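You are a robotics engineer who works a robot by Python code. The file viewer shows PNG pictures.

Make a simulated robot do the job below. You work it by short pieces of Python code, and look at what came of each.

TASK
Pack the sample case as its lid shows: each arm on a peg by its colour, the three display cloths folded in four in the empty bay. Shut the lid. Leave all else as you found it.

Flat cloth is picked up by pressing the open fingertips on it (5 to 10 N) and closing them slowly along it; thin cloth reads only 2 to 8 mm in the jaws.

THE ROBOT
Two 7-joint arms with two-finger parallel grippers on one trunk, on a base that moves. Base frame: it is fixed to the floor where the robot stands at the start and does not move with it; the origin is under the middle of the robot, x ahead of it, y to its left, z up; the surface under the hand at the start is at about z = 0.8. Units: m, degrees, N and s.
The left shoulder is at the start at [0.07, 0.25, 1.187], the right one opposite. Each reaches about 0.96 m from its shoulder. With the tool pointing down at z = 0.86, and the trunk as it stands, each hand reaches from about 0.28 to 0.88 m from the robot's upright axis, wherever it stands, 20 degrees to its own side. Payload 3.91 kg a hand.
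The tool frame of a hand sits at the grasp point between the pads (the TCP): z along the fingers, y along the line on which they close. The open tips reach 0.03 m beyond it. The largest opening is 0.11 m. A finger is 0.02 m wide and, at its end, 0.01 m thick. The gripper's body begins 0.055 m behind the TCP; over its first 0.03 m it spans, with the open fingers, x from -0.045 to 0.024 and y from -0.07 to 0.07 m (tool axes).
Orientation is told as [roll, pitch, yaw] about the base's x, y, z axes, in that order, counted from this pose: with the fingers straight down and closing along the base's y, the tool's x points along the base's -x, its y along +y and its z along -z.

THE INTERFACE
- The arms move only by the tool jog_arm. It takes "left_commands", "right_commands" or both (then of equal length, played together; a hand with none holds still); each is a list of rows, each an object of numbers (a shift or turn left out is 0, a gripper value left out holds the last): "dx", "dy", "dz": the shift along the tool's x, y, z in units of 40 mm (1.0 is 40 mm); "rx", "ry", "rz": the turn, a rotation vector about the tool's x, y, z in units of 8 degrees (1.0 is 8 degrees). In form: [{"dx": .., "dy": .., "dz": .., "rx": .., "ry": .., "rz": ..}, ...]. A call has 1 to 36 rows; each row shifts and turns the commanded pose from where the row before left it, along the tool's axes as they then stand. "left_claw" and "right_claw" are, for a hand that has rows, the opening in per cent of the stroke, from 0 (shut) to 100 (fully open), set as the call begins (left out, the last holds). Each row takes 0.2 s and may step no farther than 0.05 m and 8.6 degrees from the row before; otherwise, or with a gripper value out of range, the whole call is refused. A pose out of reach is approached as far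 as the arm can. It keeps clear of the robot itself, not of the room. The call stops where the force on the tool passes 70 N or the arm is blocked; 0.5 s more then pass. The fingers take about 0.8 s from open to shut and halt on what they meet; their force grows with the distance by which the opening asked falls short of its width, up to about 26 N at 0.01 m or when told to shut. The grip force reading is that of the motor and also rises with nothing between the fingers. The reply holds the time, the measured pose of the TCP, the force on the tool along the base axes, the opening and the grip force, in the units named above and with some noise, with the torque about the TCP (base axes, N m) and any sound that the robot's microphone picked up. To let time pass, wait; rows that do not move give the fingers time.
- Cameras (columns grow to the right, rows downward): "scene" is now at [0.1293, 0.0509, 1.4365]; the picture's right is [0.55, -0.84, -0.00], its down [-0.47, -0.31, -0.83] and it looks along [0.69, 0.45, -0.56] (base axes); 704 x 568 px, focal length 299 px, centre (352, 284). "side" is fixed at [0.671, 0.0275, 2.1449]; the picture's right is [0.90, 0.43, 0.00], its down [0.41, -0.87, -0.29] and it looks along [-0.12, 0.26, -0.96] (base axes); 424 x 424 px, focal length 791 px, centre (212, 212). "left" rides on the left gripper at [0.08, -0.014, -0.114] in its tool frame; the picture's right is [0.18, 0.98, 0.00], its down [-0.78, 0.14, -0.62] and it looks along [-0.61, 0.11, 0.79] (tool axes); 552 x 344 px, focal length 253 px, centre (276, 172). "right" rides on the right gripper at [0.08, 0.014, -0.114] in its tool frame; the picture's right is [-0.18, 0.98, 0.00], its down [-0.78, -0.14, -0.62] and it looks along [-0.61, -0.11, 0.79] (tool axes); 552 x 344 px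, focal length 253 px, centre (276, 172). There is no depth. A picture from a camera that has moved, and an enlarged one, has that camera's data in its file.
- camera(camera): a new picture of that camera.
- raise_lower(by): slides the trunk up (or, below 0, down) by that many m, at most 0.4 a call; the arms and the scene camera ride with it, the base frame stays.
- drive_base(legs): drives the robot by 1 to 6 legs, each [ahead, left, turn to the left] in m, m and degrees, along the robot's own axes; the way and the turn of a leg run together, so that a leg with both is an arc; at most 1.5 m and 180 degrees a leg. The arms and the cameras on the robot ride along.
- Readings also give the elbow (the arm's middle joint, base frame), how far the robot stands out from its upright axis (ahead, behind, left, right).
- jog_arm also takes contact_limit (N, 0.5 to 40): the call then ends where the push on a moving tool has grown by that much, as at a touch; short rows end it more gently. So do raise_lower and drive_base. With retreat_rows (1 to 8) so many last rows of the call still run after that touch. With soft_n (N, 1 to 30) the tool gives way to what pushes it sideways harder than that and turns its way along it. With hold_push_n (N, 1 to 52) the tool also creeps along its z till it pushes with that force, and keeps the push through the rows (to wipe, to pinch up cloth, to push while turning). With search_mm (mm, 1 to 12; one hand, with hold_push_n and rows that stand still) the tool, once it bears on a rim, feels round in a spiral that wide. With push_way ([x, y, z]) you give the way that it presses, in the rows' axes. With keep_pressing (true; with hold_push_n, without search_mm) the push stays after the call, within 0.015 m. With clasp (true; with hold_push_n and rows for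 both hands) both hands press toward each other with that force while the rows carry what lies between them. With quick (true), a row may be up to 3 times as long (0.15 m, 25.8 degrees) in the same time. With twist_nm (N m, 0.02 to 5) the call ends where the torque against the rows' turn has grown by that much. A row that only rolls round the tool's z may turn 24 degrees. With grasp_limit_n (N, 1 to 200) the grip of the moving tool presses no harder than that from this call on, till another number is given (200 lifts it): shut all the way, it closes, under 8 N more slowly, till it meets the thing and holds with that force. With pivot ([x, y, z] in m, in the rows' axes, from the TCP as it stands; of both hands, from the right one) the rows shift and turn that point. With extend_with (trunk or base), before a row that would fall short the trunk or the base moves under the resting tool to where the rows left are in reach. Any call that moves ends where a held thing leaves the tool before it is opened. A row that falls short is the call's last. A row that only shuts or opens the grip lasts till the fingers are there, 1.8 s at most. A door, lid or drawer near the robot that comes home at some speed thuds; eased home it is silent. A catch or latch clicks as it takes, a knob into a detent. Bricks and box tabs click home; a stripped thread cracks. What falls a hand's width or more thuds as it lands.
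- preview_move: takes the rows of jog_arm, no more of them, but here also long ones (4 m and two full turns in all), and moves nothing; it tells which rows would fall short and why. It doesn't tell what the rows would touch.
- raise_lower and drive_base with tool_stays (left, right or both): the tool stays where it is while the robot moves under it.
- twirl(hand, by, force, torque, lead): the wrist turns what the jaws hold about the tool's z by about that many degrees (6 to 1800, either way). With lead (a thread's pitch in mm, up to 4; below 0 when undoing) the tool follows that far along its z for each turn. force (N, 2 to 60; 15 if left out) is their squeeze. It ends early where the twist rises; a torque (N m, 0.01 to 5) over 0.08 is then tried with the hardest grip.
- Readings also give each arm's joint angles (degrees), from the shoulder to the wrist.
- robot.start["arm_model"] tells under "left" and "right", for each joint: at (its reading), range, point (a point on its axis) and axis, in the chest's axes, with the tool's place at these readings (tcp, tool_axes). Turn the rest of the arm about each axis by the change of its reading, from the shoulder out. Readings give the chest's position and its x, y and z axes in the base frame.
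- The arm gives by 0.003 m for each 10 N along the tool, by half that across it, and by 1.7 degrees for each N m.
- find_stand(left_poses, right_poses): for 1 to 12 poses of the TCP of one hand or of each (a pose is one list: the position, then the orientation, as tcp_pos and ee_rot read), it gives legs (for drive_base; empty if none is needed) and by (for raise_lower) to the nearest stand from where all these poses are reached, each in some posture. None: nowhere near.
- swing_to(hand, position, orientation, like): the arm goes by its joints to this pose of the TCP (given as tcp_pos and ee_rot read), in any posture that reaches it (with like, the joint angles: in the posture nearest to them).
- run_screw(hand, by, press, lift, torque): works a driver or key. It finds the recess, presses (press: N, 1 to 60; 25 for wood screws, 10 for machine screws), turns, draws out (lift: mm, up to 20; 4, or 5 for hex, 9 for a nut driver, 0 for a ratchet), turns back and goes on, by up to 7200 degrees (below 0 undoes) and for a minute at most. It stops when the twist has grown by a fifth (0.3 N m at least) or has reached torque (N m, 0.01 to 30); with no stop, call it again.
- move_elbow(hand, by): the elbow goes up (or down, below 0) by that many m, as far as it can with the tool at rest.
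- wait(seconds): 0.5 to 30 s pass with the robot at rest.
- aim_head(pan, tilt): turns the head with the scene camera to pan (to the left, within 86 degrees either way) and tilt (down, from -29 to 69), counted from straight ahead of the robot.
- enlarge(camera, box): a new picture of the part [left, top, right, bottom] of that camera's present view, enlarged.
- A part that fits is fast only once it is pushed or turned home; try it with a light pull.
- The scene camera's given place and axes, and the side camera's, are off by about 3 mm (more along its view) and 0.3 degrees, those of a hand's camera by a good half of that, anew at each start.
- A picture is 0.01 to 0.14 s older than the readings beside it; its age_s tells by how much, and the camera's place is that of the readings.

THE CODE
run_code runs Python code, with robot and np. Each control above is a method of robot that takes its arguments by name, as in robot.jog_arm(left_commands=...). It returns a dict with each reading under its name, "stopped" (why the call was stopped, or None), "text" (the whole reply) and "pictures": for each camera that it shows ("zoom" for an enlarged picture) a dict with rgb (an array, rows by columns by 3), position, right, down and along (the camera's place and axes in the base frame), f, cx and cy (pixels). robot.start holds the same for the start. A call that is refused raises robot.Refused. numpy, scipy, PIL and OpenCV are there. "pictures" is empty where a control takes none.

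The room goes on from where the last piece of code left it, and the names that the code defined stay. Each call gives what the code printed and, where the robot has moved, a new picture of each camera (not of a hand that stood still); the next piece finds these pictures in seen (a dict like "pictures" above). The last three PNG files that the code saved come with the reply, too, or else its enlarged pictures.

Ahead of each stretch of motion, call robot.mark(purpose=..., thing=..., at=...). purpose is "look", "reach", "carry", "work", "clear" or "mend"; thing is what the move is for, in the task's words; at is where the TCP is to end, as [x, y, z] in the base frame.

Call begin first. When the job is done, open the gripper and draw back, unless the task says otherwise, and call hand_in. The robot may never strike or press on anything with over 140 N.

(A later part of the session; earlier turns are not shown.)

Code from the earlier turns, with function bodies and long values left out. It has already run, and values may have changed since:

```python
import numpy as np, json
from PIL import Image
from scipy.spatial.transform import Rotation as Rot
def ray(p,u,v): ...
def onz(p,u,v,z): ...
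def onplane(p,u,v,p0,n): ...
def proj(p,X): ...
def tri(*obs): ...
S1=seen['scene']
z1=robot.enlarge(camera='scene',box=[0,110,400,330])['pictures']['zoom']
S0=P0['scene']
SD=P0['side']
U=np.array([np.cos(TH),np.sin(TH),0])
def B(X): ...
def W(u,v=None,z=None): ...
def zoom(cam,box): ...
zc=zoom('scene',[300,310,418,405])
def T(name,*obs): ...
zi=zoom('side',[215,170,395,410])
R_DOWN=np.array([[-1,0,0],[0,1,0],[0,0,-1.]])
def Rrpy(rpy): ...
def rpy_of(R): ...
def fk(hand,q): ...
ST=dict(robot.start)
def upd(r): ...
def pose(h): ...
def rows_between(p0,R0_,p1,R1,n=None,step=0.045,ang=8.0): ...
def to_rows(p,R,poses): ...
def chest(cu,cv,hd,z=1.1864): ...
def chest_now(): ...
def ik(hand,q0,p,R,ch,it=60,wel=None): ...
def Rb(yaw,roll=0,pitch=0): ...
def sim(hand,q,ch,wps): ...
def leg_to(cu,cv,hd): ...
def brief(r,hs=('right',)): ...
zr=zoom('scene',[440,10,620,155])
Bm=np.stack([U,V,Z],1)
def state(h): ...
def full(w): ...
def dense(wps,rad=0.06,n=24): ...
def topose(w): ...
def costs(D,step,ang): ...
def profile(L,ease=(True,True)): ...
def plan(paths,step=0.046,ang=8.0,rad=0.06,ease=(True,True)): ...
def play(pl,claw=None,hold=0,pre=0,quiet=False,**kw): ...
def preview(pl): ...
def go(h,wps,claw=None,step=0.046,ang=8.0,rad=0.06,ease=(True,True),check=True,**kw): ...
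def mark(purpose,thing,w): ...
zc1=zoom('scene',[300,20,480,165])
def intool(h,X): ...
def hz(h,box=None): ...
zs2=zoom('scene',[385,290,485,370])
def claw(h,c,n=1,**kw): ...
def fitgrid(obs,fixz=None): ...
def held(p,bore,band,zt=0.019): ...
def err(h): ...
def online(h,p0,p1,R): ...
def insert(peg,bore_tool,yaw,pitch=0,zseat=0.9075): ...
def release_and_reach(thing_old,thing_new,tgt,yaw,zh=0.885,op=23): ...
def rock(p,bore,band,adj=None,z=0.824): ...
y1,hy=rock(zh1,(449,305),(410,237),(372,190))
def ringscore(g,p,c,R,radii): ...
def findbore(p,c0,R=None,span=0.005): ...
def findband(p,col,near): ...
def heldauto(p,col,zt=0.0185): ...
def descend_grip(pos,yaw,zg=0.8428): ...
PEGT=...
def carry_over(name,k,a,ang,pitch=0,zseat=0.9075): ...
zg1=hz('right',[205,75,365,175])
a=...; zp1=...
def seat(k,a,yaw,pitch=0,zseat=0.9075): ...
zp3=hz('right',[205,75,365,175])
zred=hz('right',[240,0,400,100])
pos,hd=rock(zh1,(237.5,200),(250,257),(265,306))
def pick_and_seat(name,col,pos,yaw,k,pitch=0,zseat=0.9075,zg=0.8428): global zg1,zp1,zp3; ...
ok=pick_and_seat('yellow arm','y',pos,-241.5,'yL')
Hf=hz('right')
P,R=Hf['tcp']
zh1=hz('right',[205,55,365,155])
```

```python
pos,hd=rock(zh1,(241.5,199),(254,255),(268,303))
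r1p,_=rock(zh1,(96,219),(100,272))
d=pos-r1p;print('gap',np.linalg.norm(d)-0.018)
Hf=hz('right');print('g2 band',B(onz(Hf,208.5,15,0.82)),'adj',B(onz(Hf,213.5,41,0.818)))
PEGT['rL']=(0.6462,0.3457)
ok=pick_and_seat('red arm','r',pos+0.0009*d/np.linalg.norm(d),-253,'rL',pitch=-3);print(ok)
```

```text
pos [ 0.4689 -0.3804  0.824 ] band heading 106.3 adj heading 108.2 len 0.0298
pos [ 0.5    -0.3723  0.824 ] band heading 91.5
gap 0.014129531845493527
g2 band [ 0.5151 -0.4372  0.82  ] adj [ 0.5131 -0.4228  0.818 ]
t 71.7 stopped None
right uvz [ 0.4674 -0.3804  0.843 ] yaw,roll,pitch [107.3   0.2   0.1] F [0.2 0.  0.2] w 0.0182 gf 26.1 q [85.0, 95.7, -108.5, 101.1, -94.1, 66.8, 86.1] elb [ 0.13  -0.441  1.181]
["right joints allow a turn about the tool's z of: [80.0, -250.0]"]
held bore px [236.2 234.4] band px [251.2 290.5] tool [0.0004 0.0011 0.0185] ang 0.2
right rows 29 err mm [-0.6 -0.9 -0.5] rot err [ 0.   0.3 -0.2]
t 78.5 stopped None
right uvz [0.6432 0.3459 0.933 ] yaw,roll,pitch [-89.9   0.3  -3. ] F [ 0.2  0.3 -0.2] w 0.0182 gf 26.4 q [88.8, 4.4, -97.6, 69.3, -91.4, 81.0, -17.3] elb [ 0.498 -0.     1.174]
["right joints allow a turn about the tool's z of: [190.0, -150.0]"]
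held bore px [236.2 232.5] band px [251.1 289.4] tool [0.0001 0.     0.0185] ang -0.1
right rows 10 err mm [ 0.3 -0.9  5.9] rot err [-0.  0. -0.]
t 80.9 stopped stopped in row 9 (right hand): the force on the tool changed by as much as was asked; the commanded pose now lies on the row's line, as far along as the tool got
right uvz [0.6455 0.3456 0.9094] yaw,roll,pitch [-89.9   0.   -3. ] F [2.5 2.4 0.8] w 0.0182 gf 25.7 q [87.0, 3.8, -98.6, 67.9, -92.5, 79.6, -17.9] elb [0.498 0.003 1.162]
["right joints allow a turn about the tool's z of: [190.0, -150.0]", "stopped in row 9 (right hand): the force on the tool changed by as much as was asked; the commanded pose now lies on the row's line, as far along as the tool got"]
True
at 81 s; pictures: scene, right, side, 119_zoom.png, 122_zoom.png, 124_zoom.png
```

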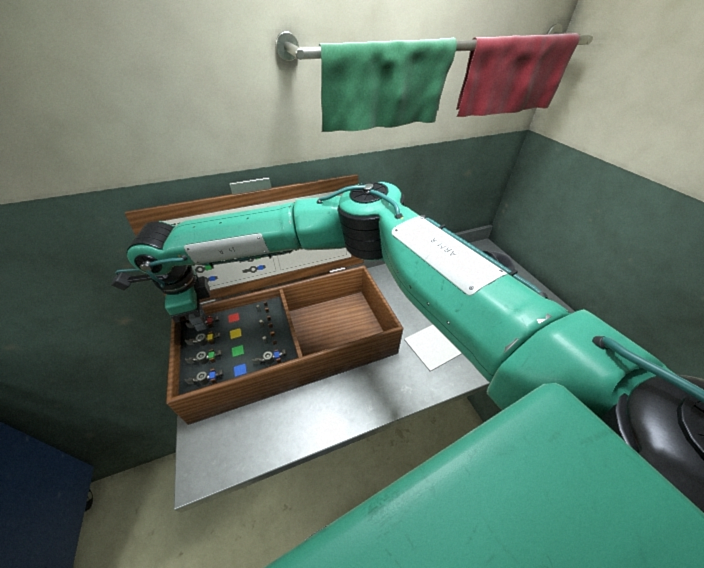

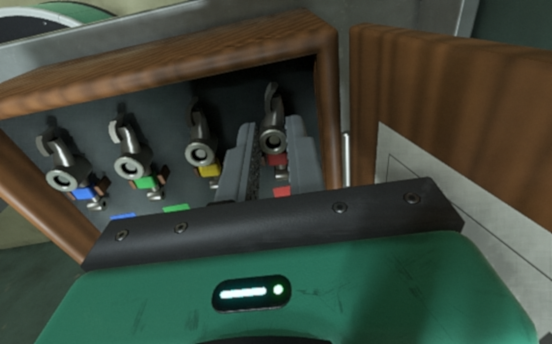

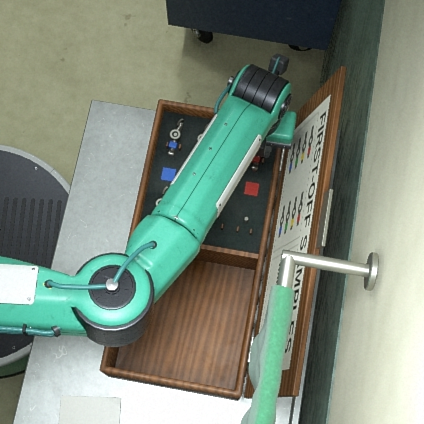

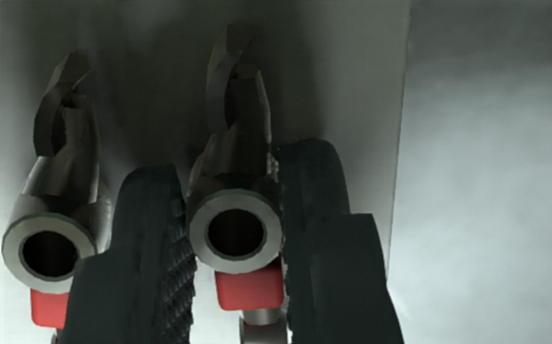

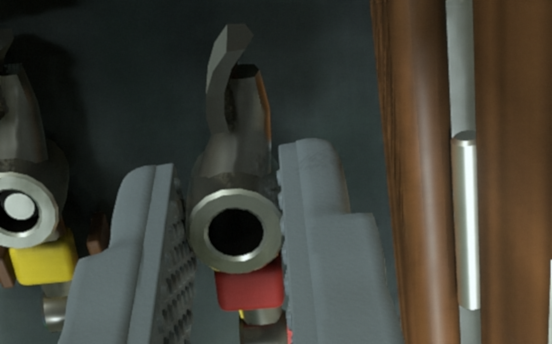

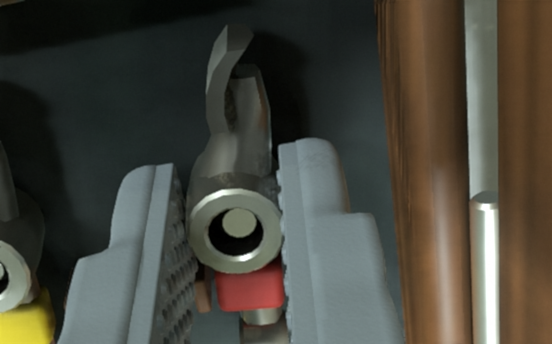

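```python
def release_and_reach(thing_old,thing_new,tgt,yaw,zh=0.885,op=23):
    s=state('right')
    mark('clear',thing_old,(s[0],s[1],0.96))
    r=robot.jog_arm(right_commands=[{'dx':0.}],right_claw=op);upd(r)
    mark('reach',thing_new,(tgt[0],tgt[1],0.8425))
    return go('right',[(s[0]-(0.005 if abs(s[5])>1 else 0),s[1],0.985,s[3],0,s[5]),(tgt[0],tgt[1]+0.01,0.975,yaw),(tgt[0],tgt[1]+0.001,zh,yaw)],rad=0.06)
def hover_measure(col,guess):
    global zh1
    zh1=hz('right',[205,55,365,155]);c=findbore(zh1,W(guess[0],guess[1],0.824),span=0.005);uv=proj(zh1,c)[0]
    b=findband(zh1,col,uv+[14,55]);print('px',uv.round(1),b.round(1));return rock(zh1,uv,b)
r=release_and_reach('red arm','red arm',r1p,-267)
pos,hd=hover_measure('r',r1p)
zg2=hz('right',[200,0,360,100])
if np.linalg.norm(pos-r1p)<0.003:
    ok=pick_and_seat('red arm','r',pos,-267.5,'rR',pitch=-3);print(ok)
Image.fromarray(zg2['rgb']).save('a.png');Image.fromarray(zp3['rgb']).save('b.png')
```

```text
right rows 27 err mm [ 1.5 -1.7 -0.2] rot err [ 0.1 -0.2 -0.4]
t 87.9 stopped None
right uvz [ 0.5014 -0.3731  0.8848] yaw,roll,pitch [93.4  0.2 -0.1] F [ 0.1 -0.   0.3] w 0.0251 gf 0.0 q [82.8, 93.1, -99.3, 99.3, -92.2, 73.4, 100.4] elb [ 0.149 -0.439  1.181]
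["right joints allow a turn about the tool's z of: [70.0, -270.0]"]
px [240.2 203.2] [254.7 255.3]
pos [ 0.5001 -0.3725  0.824 ] band heading 95.6
t 89.3 stopped None
right uvz [ 0.5001 -0.3723  0.8433] yaw,roll,pitch [92.9  0.3  0.1] F [-0.2  0.1  0.3] w 0.0182 gf 26.3 q [78.9, 91.1, -101.7, 97.4, -92.6, 67.3, 101.2] elb [ 0.162 -0.437  1.178]
["right joints allow a turn about the tool's z of: [70.0, -270.0]"]
held bore px [237.  232.4] band px [254.5 288.6] tool [0.0009 0.001  0.0185] ang 1.9
right rows 28 err mm [-0.2  0.7  0.1] rot err [-0.1 -0.1 -0.1]
t 95.5 stopped None
right uvz [0.6425 0.2213 0.9336] yaw,roll,pitch [-90.9  -0.1  -3.1] F [-0.2 -0.1 -0.4] w 0.0182 gf 26.2 q [87.2, 22.0, -94.1, 85.8, -95.4, 83.7, -17.3] elb [ 0.492 -0.123  1.161]
["right joints allow a turn about the tool's z of: [190.0, -150.0]"]
held bore px [235.6 231.5] band px [254.1 288.8] tool [ 0.0004 -0.0002  0.0185] ang 2.4
right rows 10 err mm [1.  0.6 9.3] rot err [-0.2  0.3 -0.2]
t 97.7 stopped stopped in row 8 (right hand): the force on the tool changed by as much as was asked; the commanded pose now lies on the row's line, as far along as the tool got
right uvz [0.6448 0.2195 0.9128] yaw,roll,pitch [-92.2   0.3  -3.2] F [ 2.7  1.8 -0.7] w 0.0182 gf 26.3 q [85.6, 22.1, -94.7, 85.2, -96.8, 81.9, -16.5] elb [ 0.491 -0.124  1.15 ]
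["right joints allow a turn about the tool's z of: [190.0, -150.0]", "stopped in row 8 (right hand): the force on the tool changed by as much as was asked; the commanded pose now lies on the row's line, as far along as the tool got"]
False
at 98 s; pictures: scene, right, side, a.png, b.png
```

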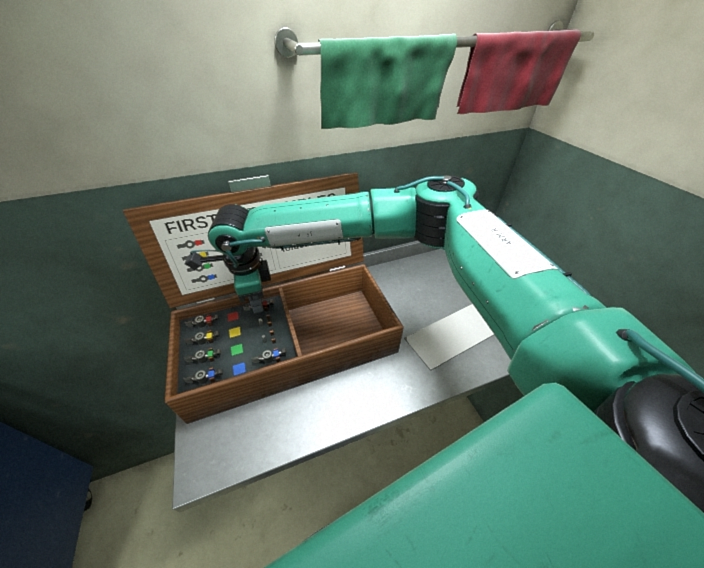

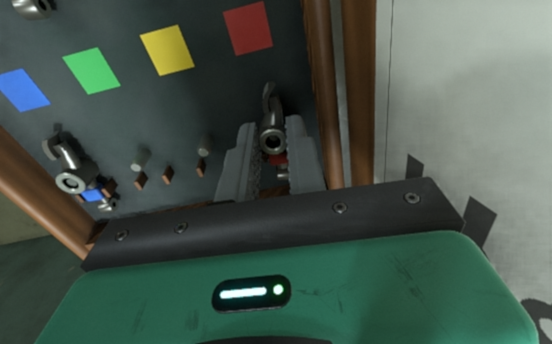

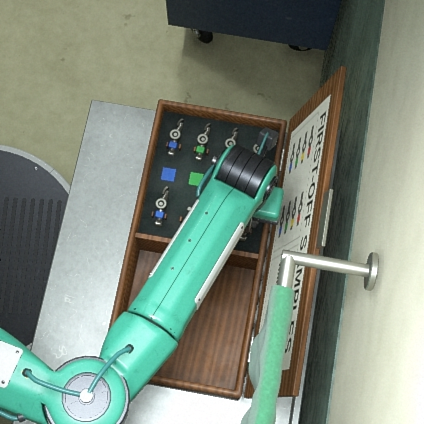

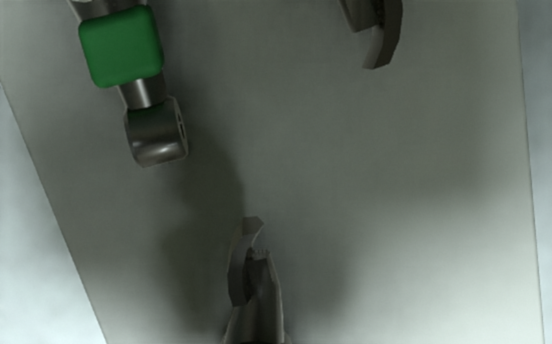

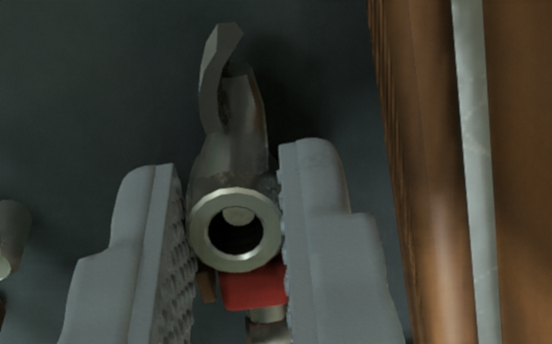

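```python
Sx=robot.camera(camera='scene')['pictures']['scene']
T('wall corner at paint line',(S1,360,227),(Sx,529,127))
T('bench FR corner',(S1,471,417),(Sx,604,337))
T('bench BR',(S1,358,324),(Sx,490,237))
zw=zoom('scene',[470,200,620,350])
# camera cube from the earlier pose
P=W(0.4233,-0.1466,0.8477);R=Rb(-75.5)
for uv in ((146,215),(213,174),(212,304),(155,265)):
    print(uv,R.T@(onplane(zs2,*uv,P+R[:,1]*0.014,R[:,1])-P))
for uv in ((57,344),(73,348)):
    print(uv,R.T@(onz(SD,*uv,0.975)-P))
```

```text
wall corner at paint line [ 0.9058 -0.3642  1.1528] [ 0.7838 -0.5821  1.1528] [0.0039 0.0039]
bench FR corner [ 0.4675 -0.4826  0.7885] [ 0.3297 -0.5854  0.7885] [0.0008 0.0008]
bench BR [ 0.8751 -0.3518  0.8198] [ 0.7572 -0.5623  0.8198] [0.0011 0.0011]
(146, 215) [ 0.1158  0.014  -0.1605]
(213, 174) [ 0.0929  0.014  -0.1608]
(212, 304) [ 0.0802  0.014  -0.0961]
(155, 265) [ 0.1082  0.014  -0.1346]
(57, 344) [ 0.106   0.0086 -0.1273]
(73, 348) [ 0.0985  0.0319 -0.1273]
at 98 s; pictures: 141_zoom.png
```

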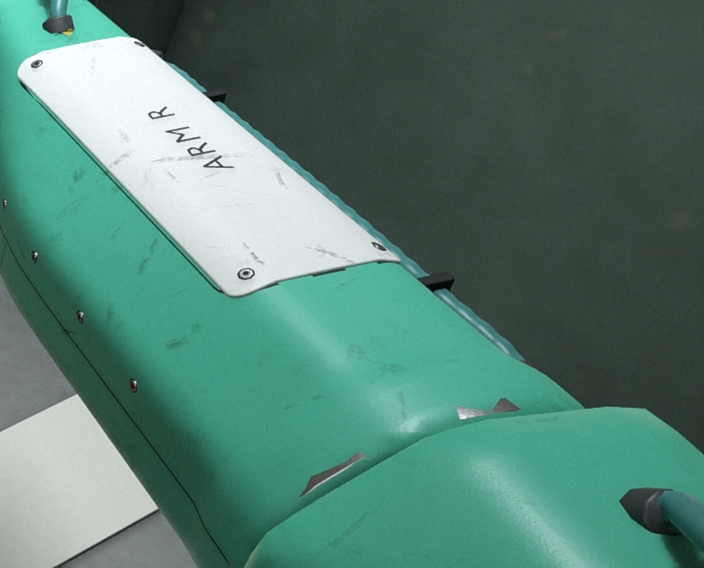

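```python
r=release_and_reach('red arm','yellow arm',(0.4735,-0.460),-76)
pos,hd=hover_measure('y',(0.4738,-0.460))
zs3=zoom('scene',[170,290,300,395])
```

```text
right rows 20 err mm [ 0.8 -0.8  0.5] rot err [0. 0. 0.]
t 104.2 stopped None
right uvz [ 0.4743 -0.4598  0.8855] yaw,roll,pitch [-76.   0.   0.] F [ 0.  -0.2  0.1] w 0.0251 gf 0.3 q [82.7, 97.8, -99.3, 90.9, -89.3, 73.3, -103.7] elb [ 0.116 -0.442  1.182]
["right joints allow a turn about the tool's z of: [270.0, -60.0]"]
px [235.4 207.6] [253.  260.6]
pos [ 0.4738 -0.4621  0.824 ] band heading -71.7
at 104 s; pictures: scene, right, side, 145_zoom.png, 146_zoom.png
```

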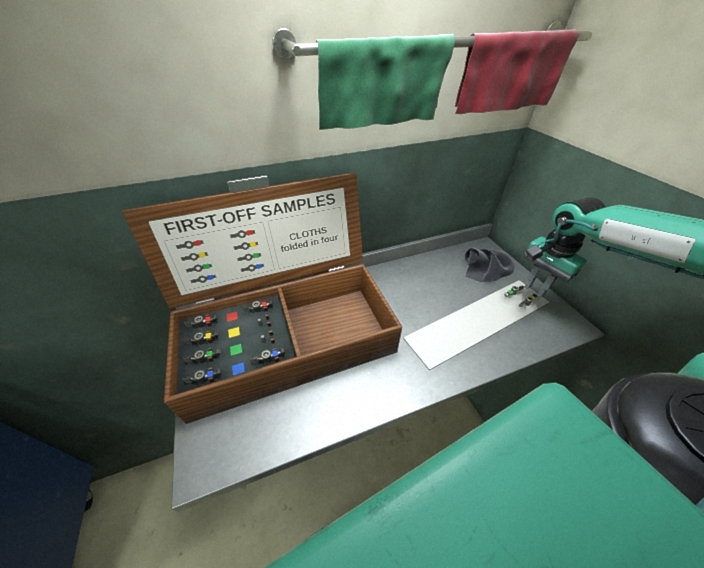

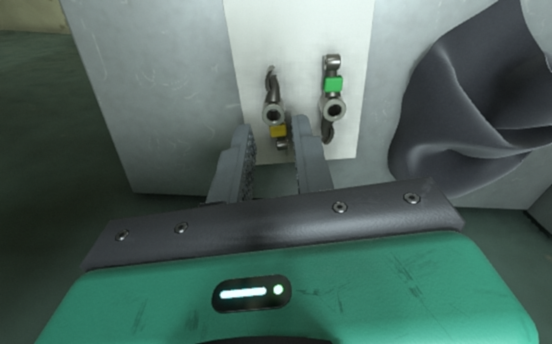

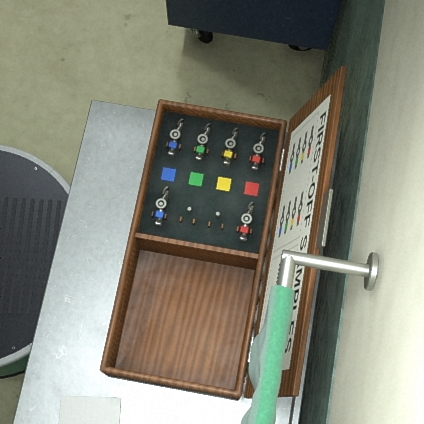

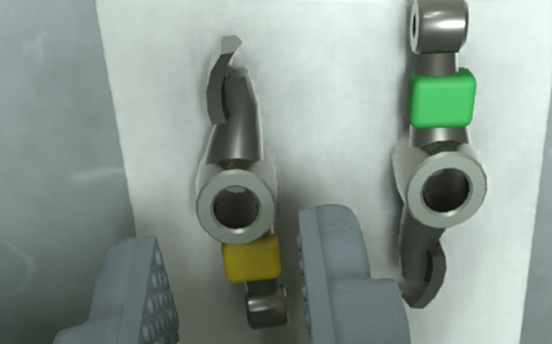

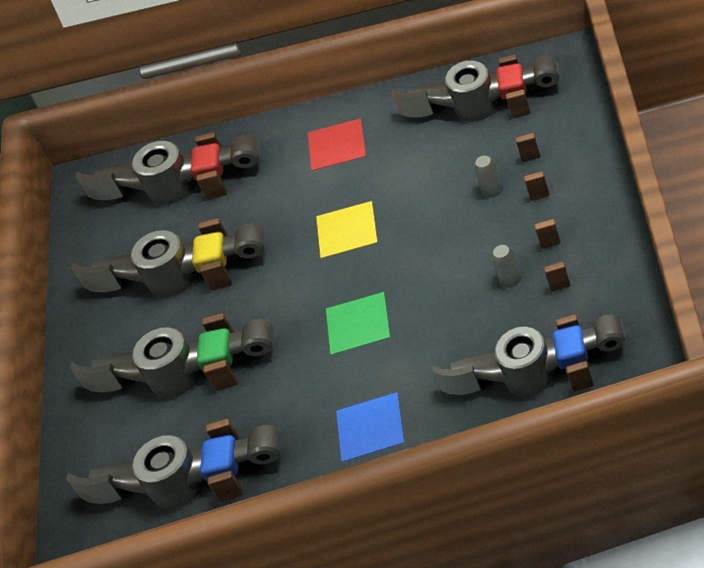

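```python
g2,hg2=rock(zh1,(447,189),(442,98),(439,22))
Hy=hz('right')
print('bench right edge',B(onz(Hy,133,192,0.80)),B(onz(Hy,500,209,0.80)),'front',B(onz(Hy,60,5,0.80)))
print('sheet corner',B(onz(Hy,356,158,0.804)))
PEGT['yR']=(0.5977,0.2202);PEGT['gR']=(0.5498,0.220)
ok=pick_and_seat('yellow arm','y',pos,-74.5,'yR');print(ok)
```

```text
pos [ 0.5188 -0.4548  0.824 ] band heading 102.8 adj heading 103.0 len 0.0330
bench right edge [ 0.3303 -0.5713  0.8   ] [ 0.7366 -0.5707  0.8   ] front [ 0.3293 -0.4042  0.8   ]
sheet corner [ 0.5543 -0.5097  0.804 ]
t 105.7 stopped None
right uvz [ 0.4739 -0.4625  0.843 ] yaw,roll,pitch [-74.7   0.1   0.1] F [0.2 0.1 0.5] w 0.0182 gf 26.0 q [79.1, 95.6, -102.5, 88.4, -88.1, 66.7, -105.6] elb [ 0.132 -0.441  1.18 ]
["right joints allow a turn about the tool's z of: [270.0, -60.0]"]
held bore px [235.4 229.7] band px [252.8 292.5] tool [ 0.0012 -0.0002  0.0185] ang 0.8
right rows 20 err mm [ 0.8 -1.8  0.6] rot err [-0.3 -0.1 -0.3]
t 110.8 stopped None
right uvz [0.599  0.2187 0.9341] yaw,roll,pitch [-90.1  -0.1  -0.3] F [-0.1  0.1 -0.2] w 0.0182 gf 26.3 q [86.6, 24.0, -93.5, 92.8, -93.7, 85.2, -13.3] elb [ 0.488 -0.136  1.158]
["right joints allow a turn about the tool's z of: [180.0, -150.0]"]
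held bore px [234.9 229.8] band px [253.  288.7] tool [ 0.0009 -0.0003  0.0185] ang 1.7
right rows 10 err mm [ 0.8 -1.4  5.3] rot err [-0.2 -0.3 -0.3]
t 113.2 stopped stopped in row 10 (right hand): the force on the tool changed by as much as was asked; the commanded pose now lies on the row's line, as far along as the tool got
right uvz [0.5979 0.2198 0.9088] yaw,roll,pitch [-91.4  -0.3  -0.2] F [1.7 1.6 0. ] w 0.0182 gf 25.9 q [84.7, 23.5, -94.6, 92.1, -95.5, 83.6, -12.1] elb [ 0.488 -0.134  1.145]
["right joints allow a turn about the tool's z of: [180.0, -160.0]", "stopped in row 10 (right hand): the force on the tool changed by as much as was asked; the commanded pose now lies on the row's line, as far along as the tool got"]
True
at 113 s; pictures: scene, right, side, 151_zoom.png, 154_zoom.png, 156_zoom.png
```

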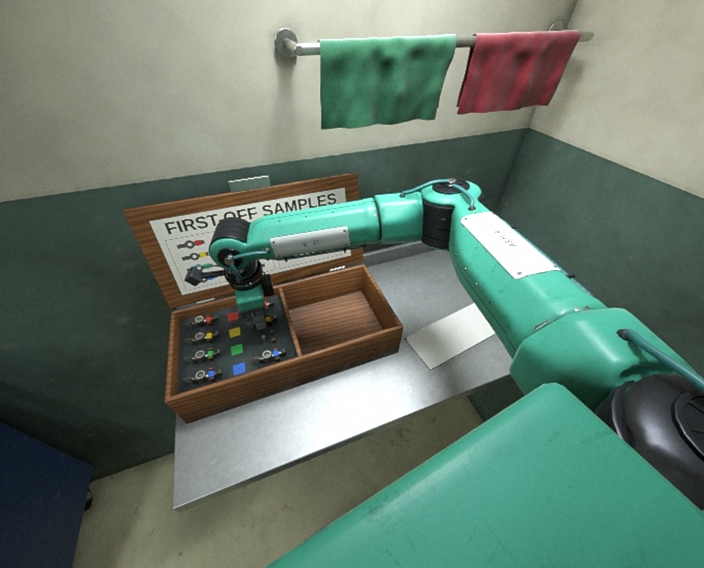

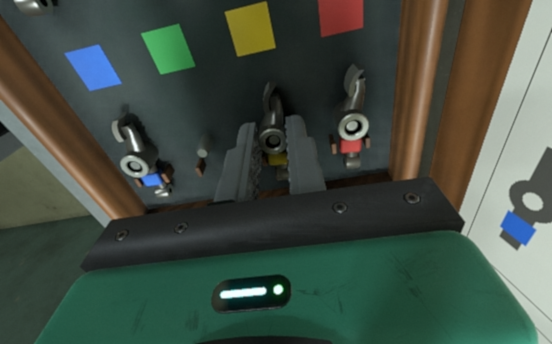

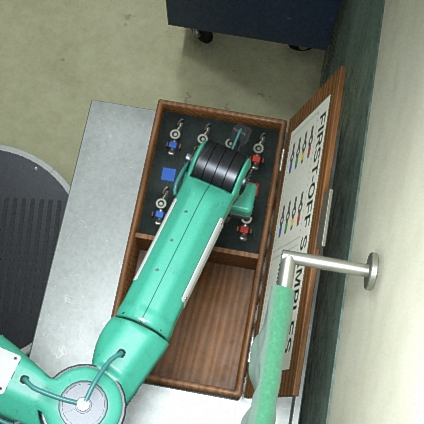

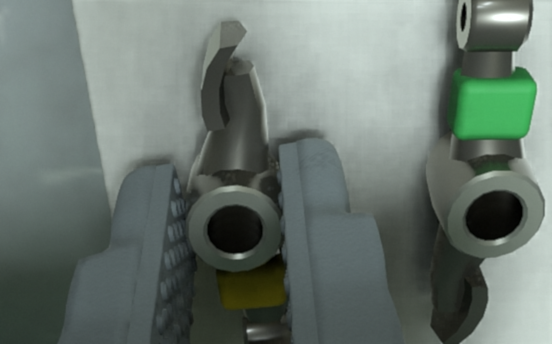

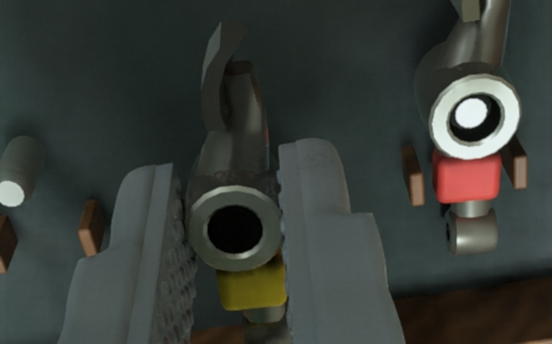

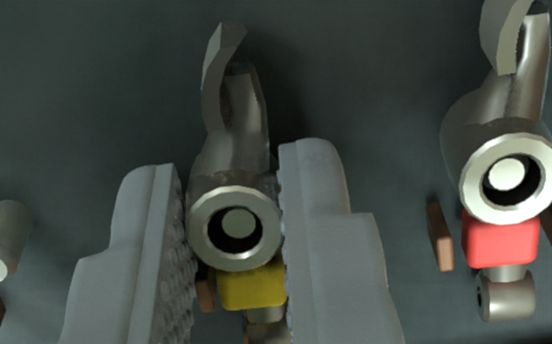

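```python
def ang_of(R,near):
    e=Rot.from_matrix(Bm.T@R@R_DOWN.T).as_euler('zxy',degrees=True);e[0]=near+((e[0]-near+180)%360-180);return tuple(e)
def lean(yaw,lam): return ang_of(Rb(yaw)@Rot.from_euler('y',lam,degrees=True).as_matrix(),yaw)
print('gR',B(onz(zp1,11,193,0.8863)))
s=state('right');o=lean(-257,6);xd=B(Rb(-257)[:,0])[:2];t=g2-0.0025*xd
mark('clear','yellow arm',(s[0],s[1],0.96))
r=robot.jog_arm(right_commands=[{'dx':0.}],right_claw=23);upd(r)
mark('reach','green arm',(t[0],t[1],0.843))
r=go('right',[(s[0],s[1],0.985,s[3]),(t[0],t[1]+0.015,0.975,*o),(t[0]-0.001,t[1]+0.002,0.885,*o)],rad=0.06)
zh1=hz('right',[205,70,365,170])
```

```text
gR [0.551  0.2194 0.8863]
right rows 25 err mm [ 1.  -1.3  0.8] rot err [-0.1  0.1 -0.3]
t 120.0 stopped None
right uvz [ 0.5182 -0.4517  0.8858] yaw,roll,pitch [103.4  -6.   -1.3] F [-0.2  0.1 -0.1] w 0.0251 gf 0.1 q [75.0, 92.3, -91.4, 89.3, -95.5, 72.8, 82.8] elb [ 0.156 -0.439  1.18 ]
["right joints allow a turn about the tool's z of: [80.0, -250.0]"]
at 120 s; pictures: scene, right, side, 161_zoom.png
```

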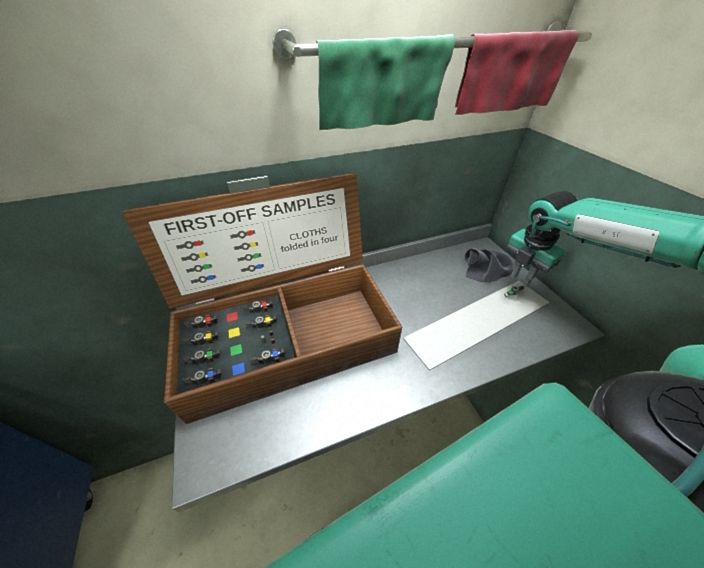

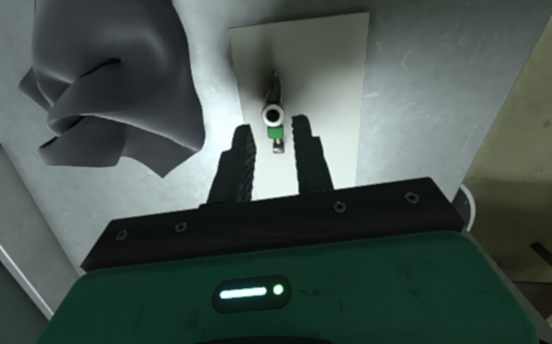

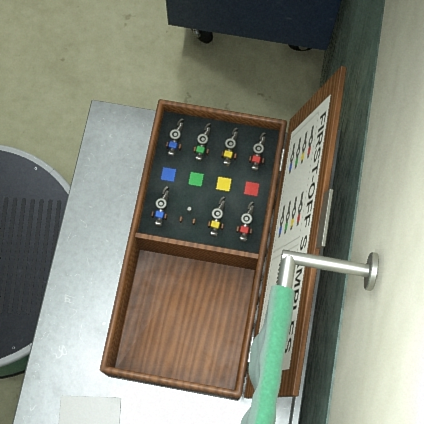

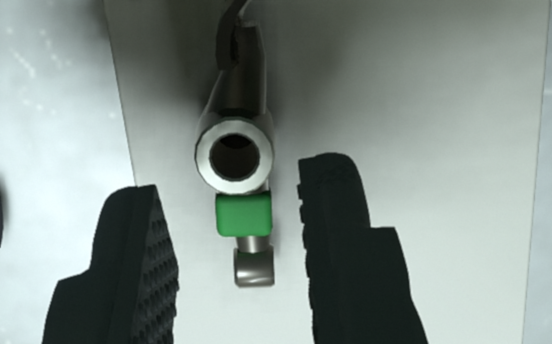

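```python
Hgrey=hz('right');zgrey=hz('right',[0,0,300,187])
pos,hd=rock(zh1,(234,156),(243.5,217),(254,268))
yaw=-258.5;o=lean(yaw,6);xd=B(Rb(yaw)[:,0])[:2];t=pos-0.0025*xd-err('right')[:2]
go('right',[(t[0],t[1],0.866,*o),(t[0],t[1],0.8425,*o)],step=0.025,rad=0.02,quiet=True,check=False)
r=claw('right',0)
def heldw(col):
    p=hz('right',[205,75,365,175]);P,R=p['tcp'];c=findbore(p,P+R[:,2]*0.0187,None,0.004);uv=proj(p,c)[0];b=findband(p,col,uv+[14,55])
    d=B(onz(p,*b,c[2]-0.004)-c);print(uv,b,'off',B(c-P),'heading',np.degrees(np.arctan2(d[1],d[0])));return B(c-P)[:2],np.degrees(np.arctan2(d[1],d[0]))
off,hd=heldw('g')
PEGT['gR']=(0.5504,0.2199)
if 0.012<r['right_grip_width']<0.022:
    s=state('right');o=lean(-90,6);t=np.array(PEGT['gR'])-[0,0.002]+[-0.0005,0.0015]
    mark('carry','green arm',(t[0],t[1],0.908))
    r=go('right',[(s[0],s[1]+0.004,0.975,*s[3:]),(0.52,0.06,0.98,*lean(-112,6)),(t[0],t[1],0.98,*o),(t[0],t[1],0.9335,*o)],rad=0.06)
    off,hd=heldw('g')
    if abs(hd+90)<10 and np.abs(off).max()<0.006:
        o=lean(-90-(hd+90)*0.7,6);c=np.array(PEGT['gR'])-off-err('right')[:2]
        r=go('right',[(c[0],c[1],0.9275,*o),(c[0],c[1],0.9035,*o)],step=0.004,rad=0.002,contact_limit=5,check=False)
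        if r['stopped']: online('right',W(c[0],c[1],0.9275),W(c[0],c[1],0.9035),Rb(*o))
        zp3=hz('right',[205,75,365,175])
Image.fromarray(zgrey['rgb']).save('a.png');Image.fromarray(zp3['rgb']).save('b.png')
```

```text
pos [ 0.5196 -0.4564  0.824 ] band heading 100.2 adj heading 101.7 len 0.0300
t 121.4 stopped None
right uvz [ 0.5192 -0.4538  0.8432] yaw,roll,pitch [101.5  -6.   -1.2] F [ 0.2 -0.1  0.5] w 0.0182 gf 26.3 q [71.2, 90.0, -93.6, 86.6, -95.2, 66.8, 84.9] elb [ 0.17  -0.436  1.174]
["right joints allow a turn about the tool's z of: [80.0, -250.0]"]
[236.0124 234.6608] [250.2745 299.403 ] off [-0.0003 -0.0026 -0.0186] heading 100.48931831719877
right rows 27 err mm [ 0.6 -1.7 -0.2] rot err [ 0.  -0.2 -0.1]
t 128.0 stopped None
right uvz [0.5505 0.2177 0.9333] yaw,roll,pitch [-89.9   5.8   0. ] F [-0.1 -0.3 -0.5] w 0.0182 gf 25.7 q [81.0, 28.4, -87.3, 103.3, -97.4, 84.4, -8.1] elb [ 0.476 -0.167  1.126]
["right joints allow a turn about the tool's z of: [180.0, -160.0]"]
[235.9396 233.4295] [251.3748 300.9032] off [-0.      0.0019 -0.0186] heading -90.37719250411683
right rows 10 err mm [ 0.9 -1.2  5.3] rot err [-0.  -0.1  0.1]
t 130.5 stopped stopped in row 10 (right hand): the force on the tool changed by as much as was asked; the commanded pose now lies on the row's line, as far along as the tool got
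right uvz [0.5508 0.2185 0.9088] yaw,roll,pitch [-89.8   5.9   0. ] F [0.  0.4 0. ] w 0.0182 gf 26.6 q [79.0, 28.2, -88.4, 102.5, -99.5, 82.6, -8.5] elb [ 0.474 -0.166  1.113]
["right joints allow a turn about the tool's z of: [180.0, -160.0]", "stopped in row 10 (right hand): the force on the tool changed by as much as was asked; the commanded pose now lies on the row's line, as far along as the tool got"]
at 131 s; pictures: scene, right, side, a.png, b.png
```

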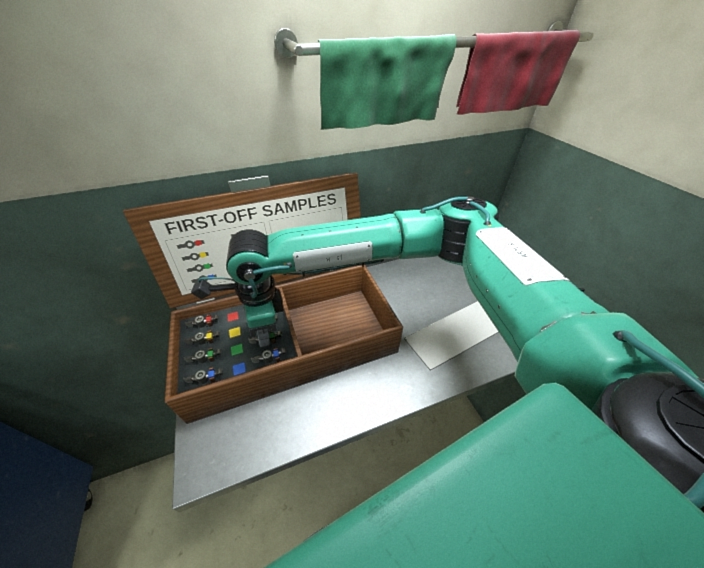

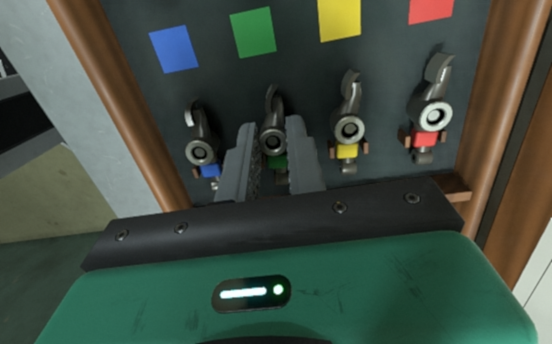

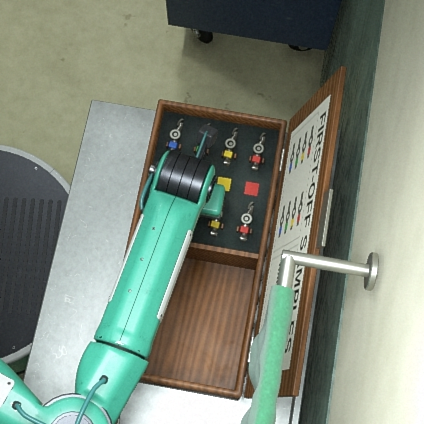

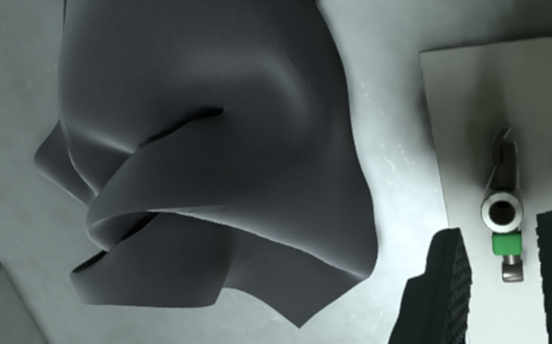

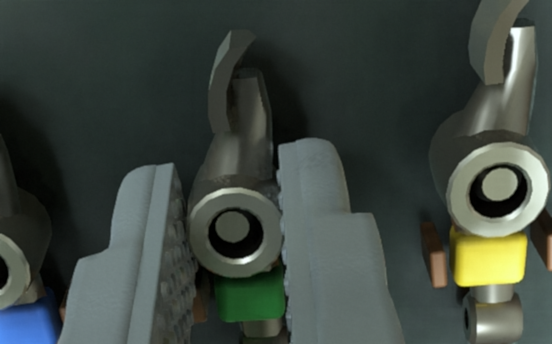

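```python
T('green front BL',(zc1,78,441),(z1,132,367),(S0,444,212))
T('green front BR',(zc1,522,402),(z1,412,313))
T('green back BR',(zc1,535,355),(z1,419,292))
T('green top L',(zc1,72,97),(z1,66,211),(zi,174,205))
T('red front BL',(zc1,605,380),(z1,460,298),(S0,631,233))
T('red top R',(zr,535,95),(z1,636,164))
T('rail R end',(zr,590,117),(z1,657,170))
print('red BR',B(onplane(zr,419,386,W(0.685,0,0),U)),'green top R',B(onplane(zc1,598,73,W(0.697,0,0),U)),'red top L',B(onplane(zc1,677,71,W(0.697,0,0),U)))
T('grey corner A',(zgrey,300,327),(zc,200,402))
print('A on table',B(onz(zgrey,300,327,0.802)),'edge1',B(onz(zgrey,372,274,0.803)),'edge2',B(onz(zgrey,226,289,0.806)),'corner2',B(onz(zgrey,35,160,0.803)))
def boxd(p,lo,hi):
    d=np.maximum(np.maximum(np.array(lo)-p,p-np.array(hi)),0);return np.linalg.norm(d,axis=-1)
LIDOPEN=True;HANG={'green':(-0.22,0.025),'red':(-0.515,-0.255)}
def room(p):
    out={'rwall':p[:,1]+0.573,'bwall':0.782-p[:,0],'bench':boxd(p,(0.327,-0.573,0.77),(0.78,0.425,0.80)),'case':boxd(p,(0.462,-0.067,0.8),(0.686,0.4,0.895)),
     'rail':np.minimum(boxd(p,(0.686,-0.56,1.338),(0.708,0.065,1.362)),np.minimum(boxd(p,(0.686,0.04,1.338),(0.79,0.065,1.362)),boxd(p,(0.686,-0.56,1.338),(0.79,-0.535,1.362))))}
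    if LIDOPEN:
        a=np.radians(14.1);q=p-np.array([0.688,0,0.903]);q=np.stack([q[:,0]*np.cos(a)-q[:,2]*np.sin(a),q[:,1],q[:,0]*np.sin(a)+q[:,2]*np.cos(a)],1)
        out['lid']=np.minimum(boxd(q,(0,-0.067,0),(0.014,0.4,0.222)),boxd(q,(0,0.125,0.2),(0.014,0.21,0.245)))
    for k,(a,b) in HANG.items(): out[k]=boxd(p,(0.672,a,1.225),(0.72,b,1.36))
    return out
def body(hand,q,ch):
    t,R,pts,_=fk(hand,q);c,C=ch;pts=(C@pts.T).T+c;t=C@t+c;R=C@R;S=[]
    for s in np.linspace(0,1,7): S.append((pts[1]*(1-s)+pts[3]*s,0.068,'upper'))
    S.append((pts[3],0.078,'elbow'))
    for s in np.linspace(0.15,1,8): S.append((pts[3]*(1-s)+pts[5]*s,0.052,'fore'))
    S.append((t+R@[0,0,-0.125],0.047,'wrist'))
    sy=0.014 if hand=='right' else -0.014
    S.append((t+R@[0.09,sy,-0.127],0.024,'cam'))
    for y in(-0.045,0,0.045):
        for z in(-0.066,-0.09): S.append((t+R@[0.012,y,z],0.014,'body'));S.append((t+R@[-0.012,y,z],0.014,'body'))
    S.append((t+R@[-0.03,0,-0.072],0.02,'motor'))
    return np.array([s[0] for s in S]),np.array([s[1] for s in S]),[s[2] for s in S]
def clear(hand,q,ch):
    p,r,n=body(hand,q,ch);best=(9,'','')
    for k,d in room(B(p)).items():
        i=np.argmin(d-r)
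        if d[i]-r[i]<best[0]: best=(round(float(d[i]-r[i]),3),k,n[i])
    return best
def simpath(hand,q,ch,wps,n=12,show=True):
    for a,b in zip(wps[:-1],wps[1:]):
        worst=(9,);emax=0
        for s in np.linspace(0,1,n+1)[1:]:
            w=full(a)*(1-s)+full(b)*s;q,e,pts=ik(hand,q,*topose(w),ch);worst=min(worst,clear(hand,q,ch));emax=max(emax,e)
        if show: print(np.round(full(b),2),np.round(q),'err %.3f'%emax,'elb',B(pts[3]).round(2),worst)
    return q
def where(hand,q,ch,near=0):
    t,R,_,_=fk(hand,q);return (*B(ch[1]@t+ch[0]),*ang_of(ch[1]@R,near))
ch=chest_now();qr=simpath('right',np.array(ST['right_joint angles']),ch,[state('right'),(0.55,0.22,1.0,-90)])
for cu,cv,hd,z in ((0.07,0.12,-7,1.27),(0.05,0.15,-3,1.27)):
    ch=chest(cu,cv,hd,z);print('stand',cu,cv,hd,z,'left hand rides to',np.round(where('left',ST['left_joint angles'],ch),2),clear('left',ST['left_joint angles'],ch))
    w0=where('right',qr,ch,-100)
    simpath('right',qr,ch,[w0,(0.61,-0.385,0.83,-160),(0.55,-0.38,1.2,-160),(0.52,-0.40,1.05,-90),(0.65,-0.40,0.95,-90),(0.52,-0.4,0.84,-90),(0.58,-0.29,0.83,-180),(0.575,0.0,1.04,-180),(0.575,0.11,0.86,-180),(0.5,-0.19,1.3,-180,0,-45),(0.67,-0.19,1.38,-180,0,-45),(0.55,-0.485,1.42,-180,0,-45),(0.67,-0.485,1.38,-180,0,-45)])
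```

```text
green front BL [0.6604 0.1999 1.2402] [0.6895 0.0257 1.2402] [0.0012 0.0016 0.0025]
green front BR [ 0.7094 -0.0247  1.2379] [ 0.6799 -0.204   1.2379] [0.0004 0.0004]
green back BR [ 0.7326 -0.0358  1.2526] [ 0.6996 -0.2205  1.2526] [0. 0.]
green top L [0.668  0.1962 1.3648] [0.6959 0.0203 1.3648] [0.0022 0.0006 0.0019]
red front BL [ 0.7373 -0.0786  1.2385] [ 0.6932 -0.2631  1.2385] [0.0006 0.0008 0.0014]
red top R [ 0.8141 -0.3257  1.3624] [ 0.7048 -0.5217  1.3624] [0.0014 0.0014]
rail R end [ 0.7963 -0.3475  1.3557] [ 0.682  -0.5382  1.3557] [0.0007 0.0007]
red BR [ 0.685  -0.4986  1.237 ] green top R [ 0.697  -0.2256  1.3651] red top L [ 0.697  -0.268   1.3646]
grey corner A [ 0.7019 -0.2056  0.8007] [ 0.6267 -0.377   0.8007] [0.0016 0.0016]
A on table [ 0.6243 -0.3788  0.802 ] edge1 [ 0.5823 -0.4136  0.803 ] edge2 [ 0.6553 -0.4021  0.806 ] corner2 [ 0.7243 -0.4602  0.803 ]
[  0.55   0.22   1.   -90.     0.     0.  ] [ 87.  25. -86. 101. -92.  94.  -7.] err 0.000 elb [ 0.49 -0.14  1.17] (0.07, 'case', 'motor')
stand 0.07 0.12 -7 1.27 left hand rides to [  0.67   0.4    1.31 -21.49   0.27  -0.03] (0.056, 'bwall', 'fore')
[   0.61   -0.38    0.83 -160.      0.      0.  ] [  68.   33.  -91.   65. -102.   71.   -7.] err 0.000 elb [ 0.26 -0.44  1.14] (0.033, 'green', 'cam')
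[   0.55   -0.38    1.2  -160.      0.      0.  ] [ 96.  45. -81.  89. -86. 104.   2.] err 0.000 elb [ 0.21 -0.5   1.3 ] (-0.006, 'red', 'cam')
[  0.52  -0.4    1.05 -90.     0.     0.  ] [ 83.  52. -85.  95. -94.  90. -69.] err 0.000 elb [ 0.17 -0.52  1.24] (-0.021, 'rwall', 'elbow')
[  0.65  -0.4    0.95 -90.     0.     0.  ] [ 78.  32. -88.  63. -98.  82. -80.] err 0.000 elb [ 0.29 -0.44  1.2 ] (-0.017, 'rwall', 'elbow')
[  0.52  -0.4    0.84 -90.     0.     0.  ] [  67.   46.  -92.   84. -104.   71.  -71.] err 0.000 elb [ 0.18 -0.49  1.16] (0.001, 'rwall', 'elbow')
[   0.58   -0.29    0.83 -180.      0.      0.  ] [  63.   33.  -85.   80. -111.   77.   27.] err 0.000 elb [ 0.25 -0.44  1.11] (0.005, 'rwall', 'elbow')
[   0.57    0.      1.04 -180.      0.      0.  ] [  76.    8.  -80.   94. -104.   99.   62.] err 0.000 elb [ 0.39 -0.31  1.18] (0.034, 'green', 'cam')
[   0.57    0.11    0.86 -180.      0.      0.  ] [  63.   -6.  -92.   76. -117.   85.   62.] err 0.000 elb [ 0.39 -0.21  1.09] (0.017, 'case', 'body')
[   0.5    -0.19    1.3  -180.      0.    -45.  ] [  92.   44.  -62.  129. -110.   90.   59.] err 0.000 elb [ 0.22 -0.5   1.29] (-0.002, 'rwall', 'elbow')
[   0.67   -0.19    1.38 -180.      0.    -45.  ] [  99.   27.  -65.   94. -112.   86.   42.] err 0.000 elb [ 0.31 -0.42  1.33] (0.003, 'rwall', 'elbow')
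[   0.55   -0.48    1.42 -180.      0.    -45.  ] [ 97.  55. -55.  87. -96.  87.   9.] err 0.000 elb [ 0.14 -0.52  1.31] (-0.029, 'rwall', 'elbow')
[   0.67   -0.48    1.38 -180.      0.    -45.  ] [  95.   42.  -59.   70. -102.   79.    4.] err 0.000 elb [ 0.23 -0.49  1.31] (-0.027, 'rwall', 'elbow')
stand 0.05 0.15 -3 1.27 left hand rides to [  0.63   0.47   1.31 -17.49   0.27  -0.01] (0.097, 'bwall', 'fore')
[   0.61   -0.38    0.83 -160.      0.      0.  ] [  68.   37.  -90.   61. -100.   71.  -12.] err 0.000 elb [ 0.26 -0.42  1.15] (0.04, 'green', 'cam')
[   0.55   -0.38    1.2  -160.      0.      0.  ] [ 96.  50. -81.  86. -87. 104.  -2.] err 0.000 elb [ 0.2  -0.47  1.3 ] (-0.006, 'red', 'cam')
[  0.52  -0.4    1.05 -90.     0.     0.  ] [ 83.  57. -85.  92. -94.  89. -73.] err 0.000 elb [ 0.16 -0.49  1.24] (0.005, 'rwall', 'elbow')
[  0.65  -0.4    0.95 -90.     0.     0.  ] [ 78.  36. -87.  59. -96.  81. -84.] err 0.000 elb [ 0.28 -0.42  1.2 ] (0.009, 'rwall', 'elbow')
[  0.52  -0.4    0.84 -90.     0.     0.  ] [  67.   51.  -91.   81. -102.   69.  -75.] err 0.000 elb [ 0.18 -0.47  1.16] (0.027, 'rwall', 'elbow')
[   0.58   -0.29    0.83 -180.      0.      0.  ] [  64.   38.  -86.   78. -108.   74.   24.] err 0.000 elb [ 0.25 -0.42  1.13] (0.03, 'rwall', 'elbow')
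[   0.57    0.      1.04 -180.      0.      0.  ] [  77.   15.  -81.   95. -101.   97.   60.] err 0.000 elb [ 0.37 -0.31  1.19] (0.034, 'green', 'cam')
[   0.57    0.11    0.86 -180.      0.      0.  ] [  65.    1.  -91.   78. -115.   84.   62.] err 0.000 elb [ 0.39 -0.2   1.1 ] (0.017, 'case', 'body')
[   0.5    -0.19    1.3  -180.      0.    -45.  ] [  94.   53.  -64.  128. -108.   86.   55.] err 0.000 elb [ 0.18 -0.48  1.3 ] (0.014, 'rwall', 'elbow')
[   0.67   -0.19    1.38 -180.      0.    -45.  ] [ 100.   34.  -67.   92. -110.   84.   39.] err 0.000 elb [ 0.29 -0.41  1.34] (0.018, 'rwall', 'elbow')
[   0.55   -0.48    1.42 -180.      0.    -45.  ] [ 99.  60. -58.  83. -94.  85.   5.] err 0.000 elb [ 0.13 -0.5   1.32] (-0.001, 'rwall', 'elbow')
[   0.67   -0.48    1.38 -180.      0.    -45.  ] [  97.   46.  -62.   65. -100.   78.   -1.] err 0.000 elb [ 0.22 -0.46  1.32] (0.001, 'rwall', 'elbow')
at 131 s; pictures: none, as the robot has not moved
```

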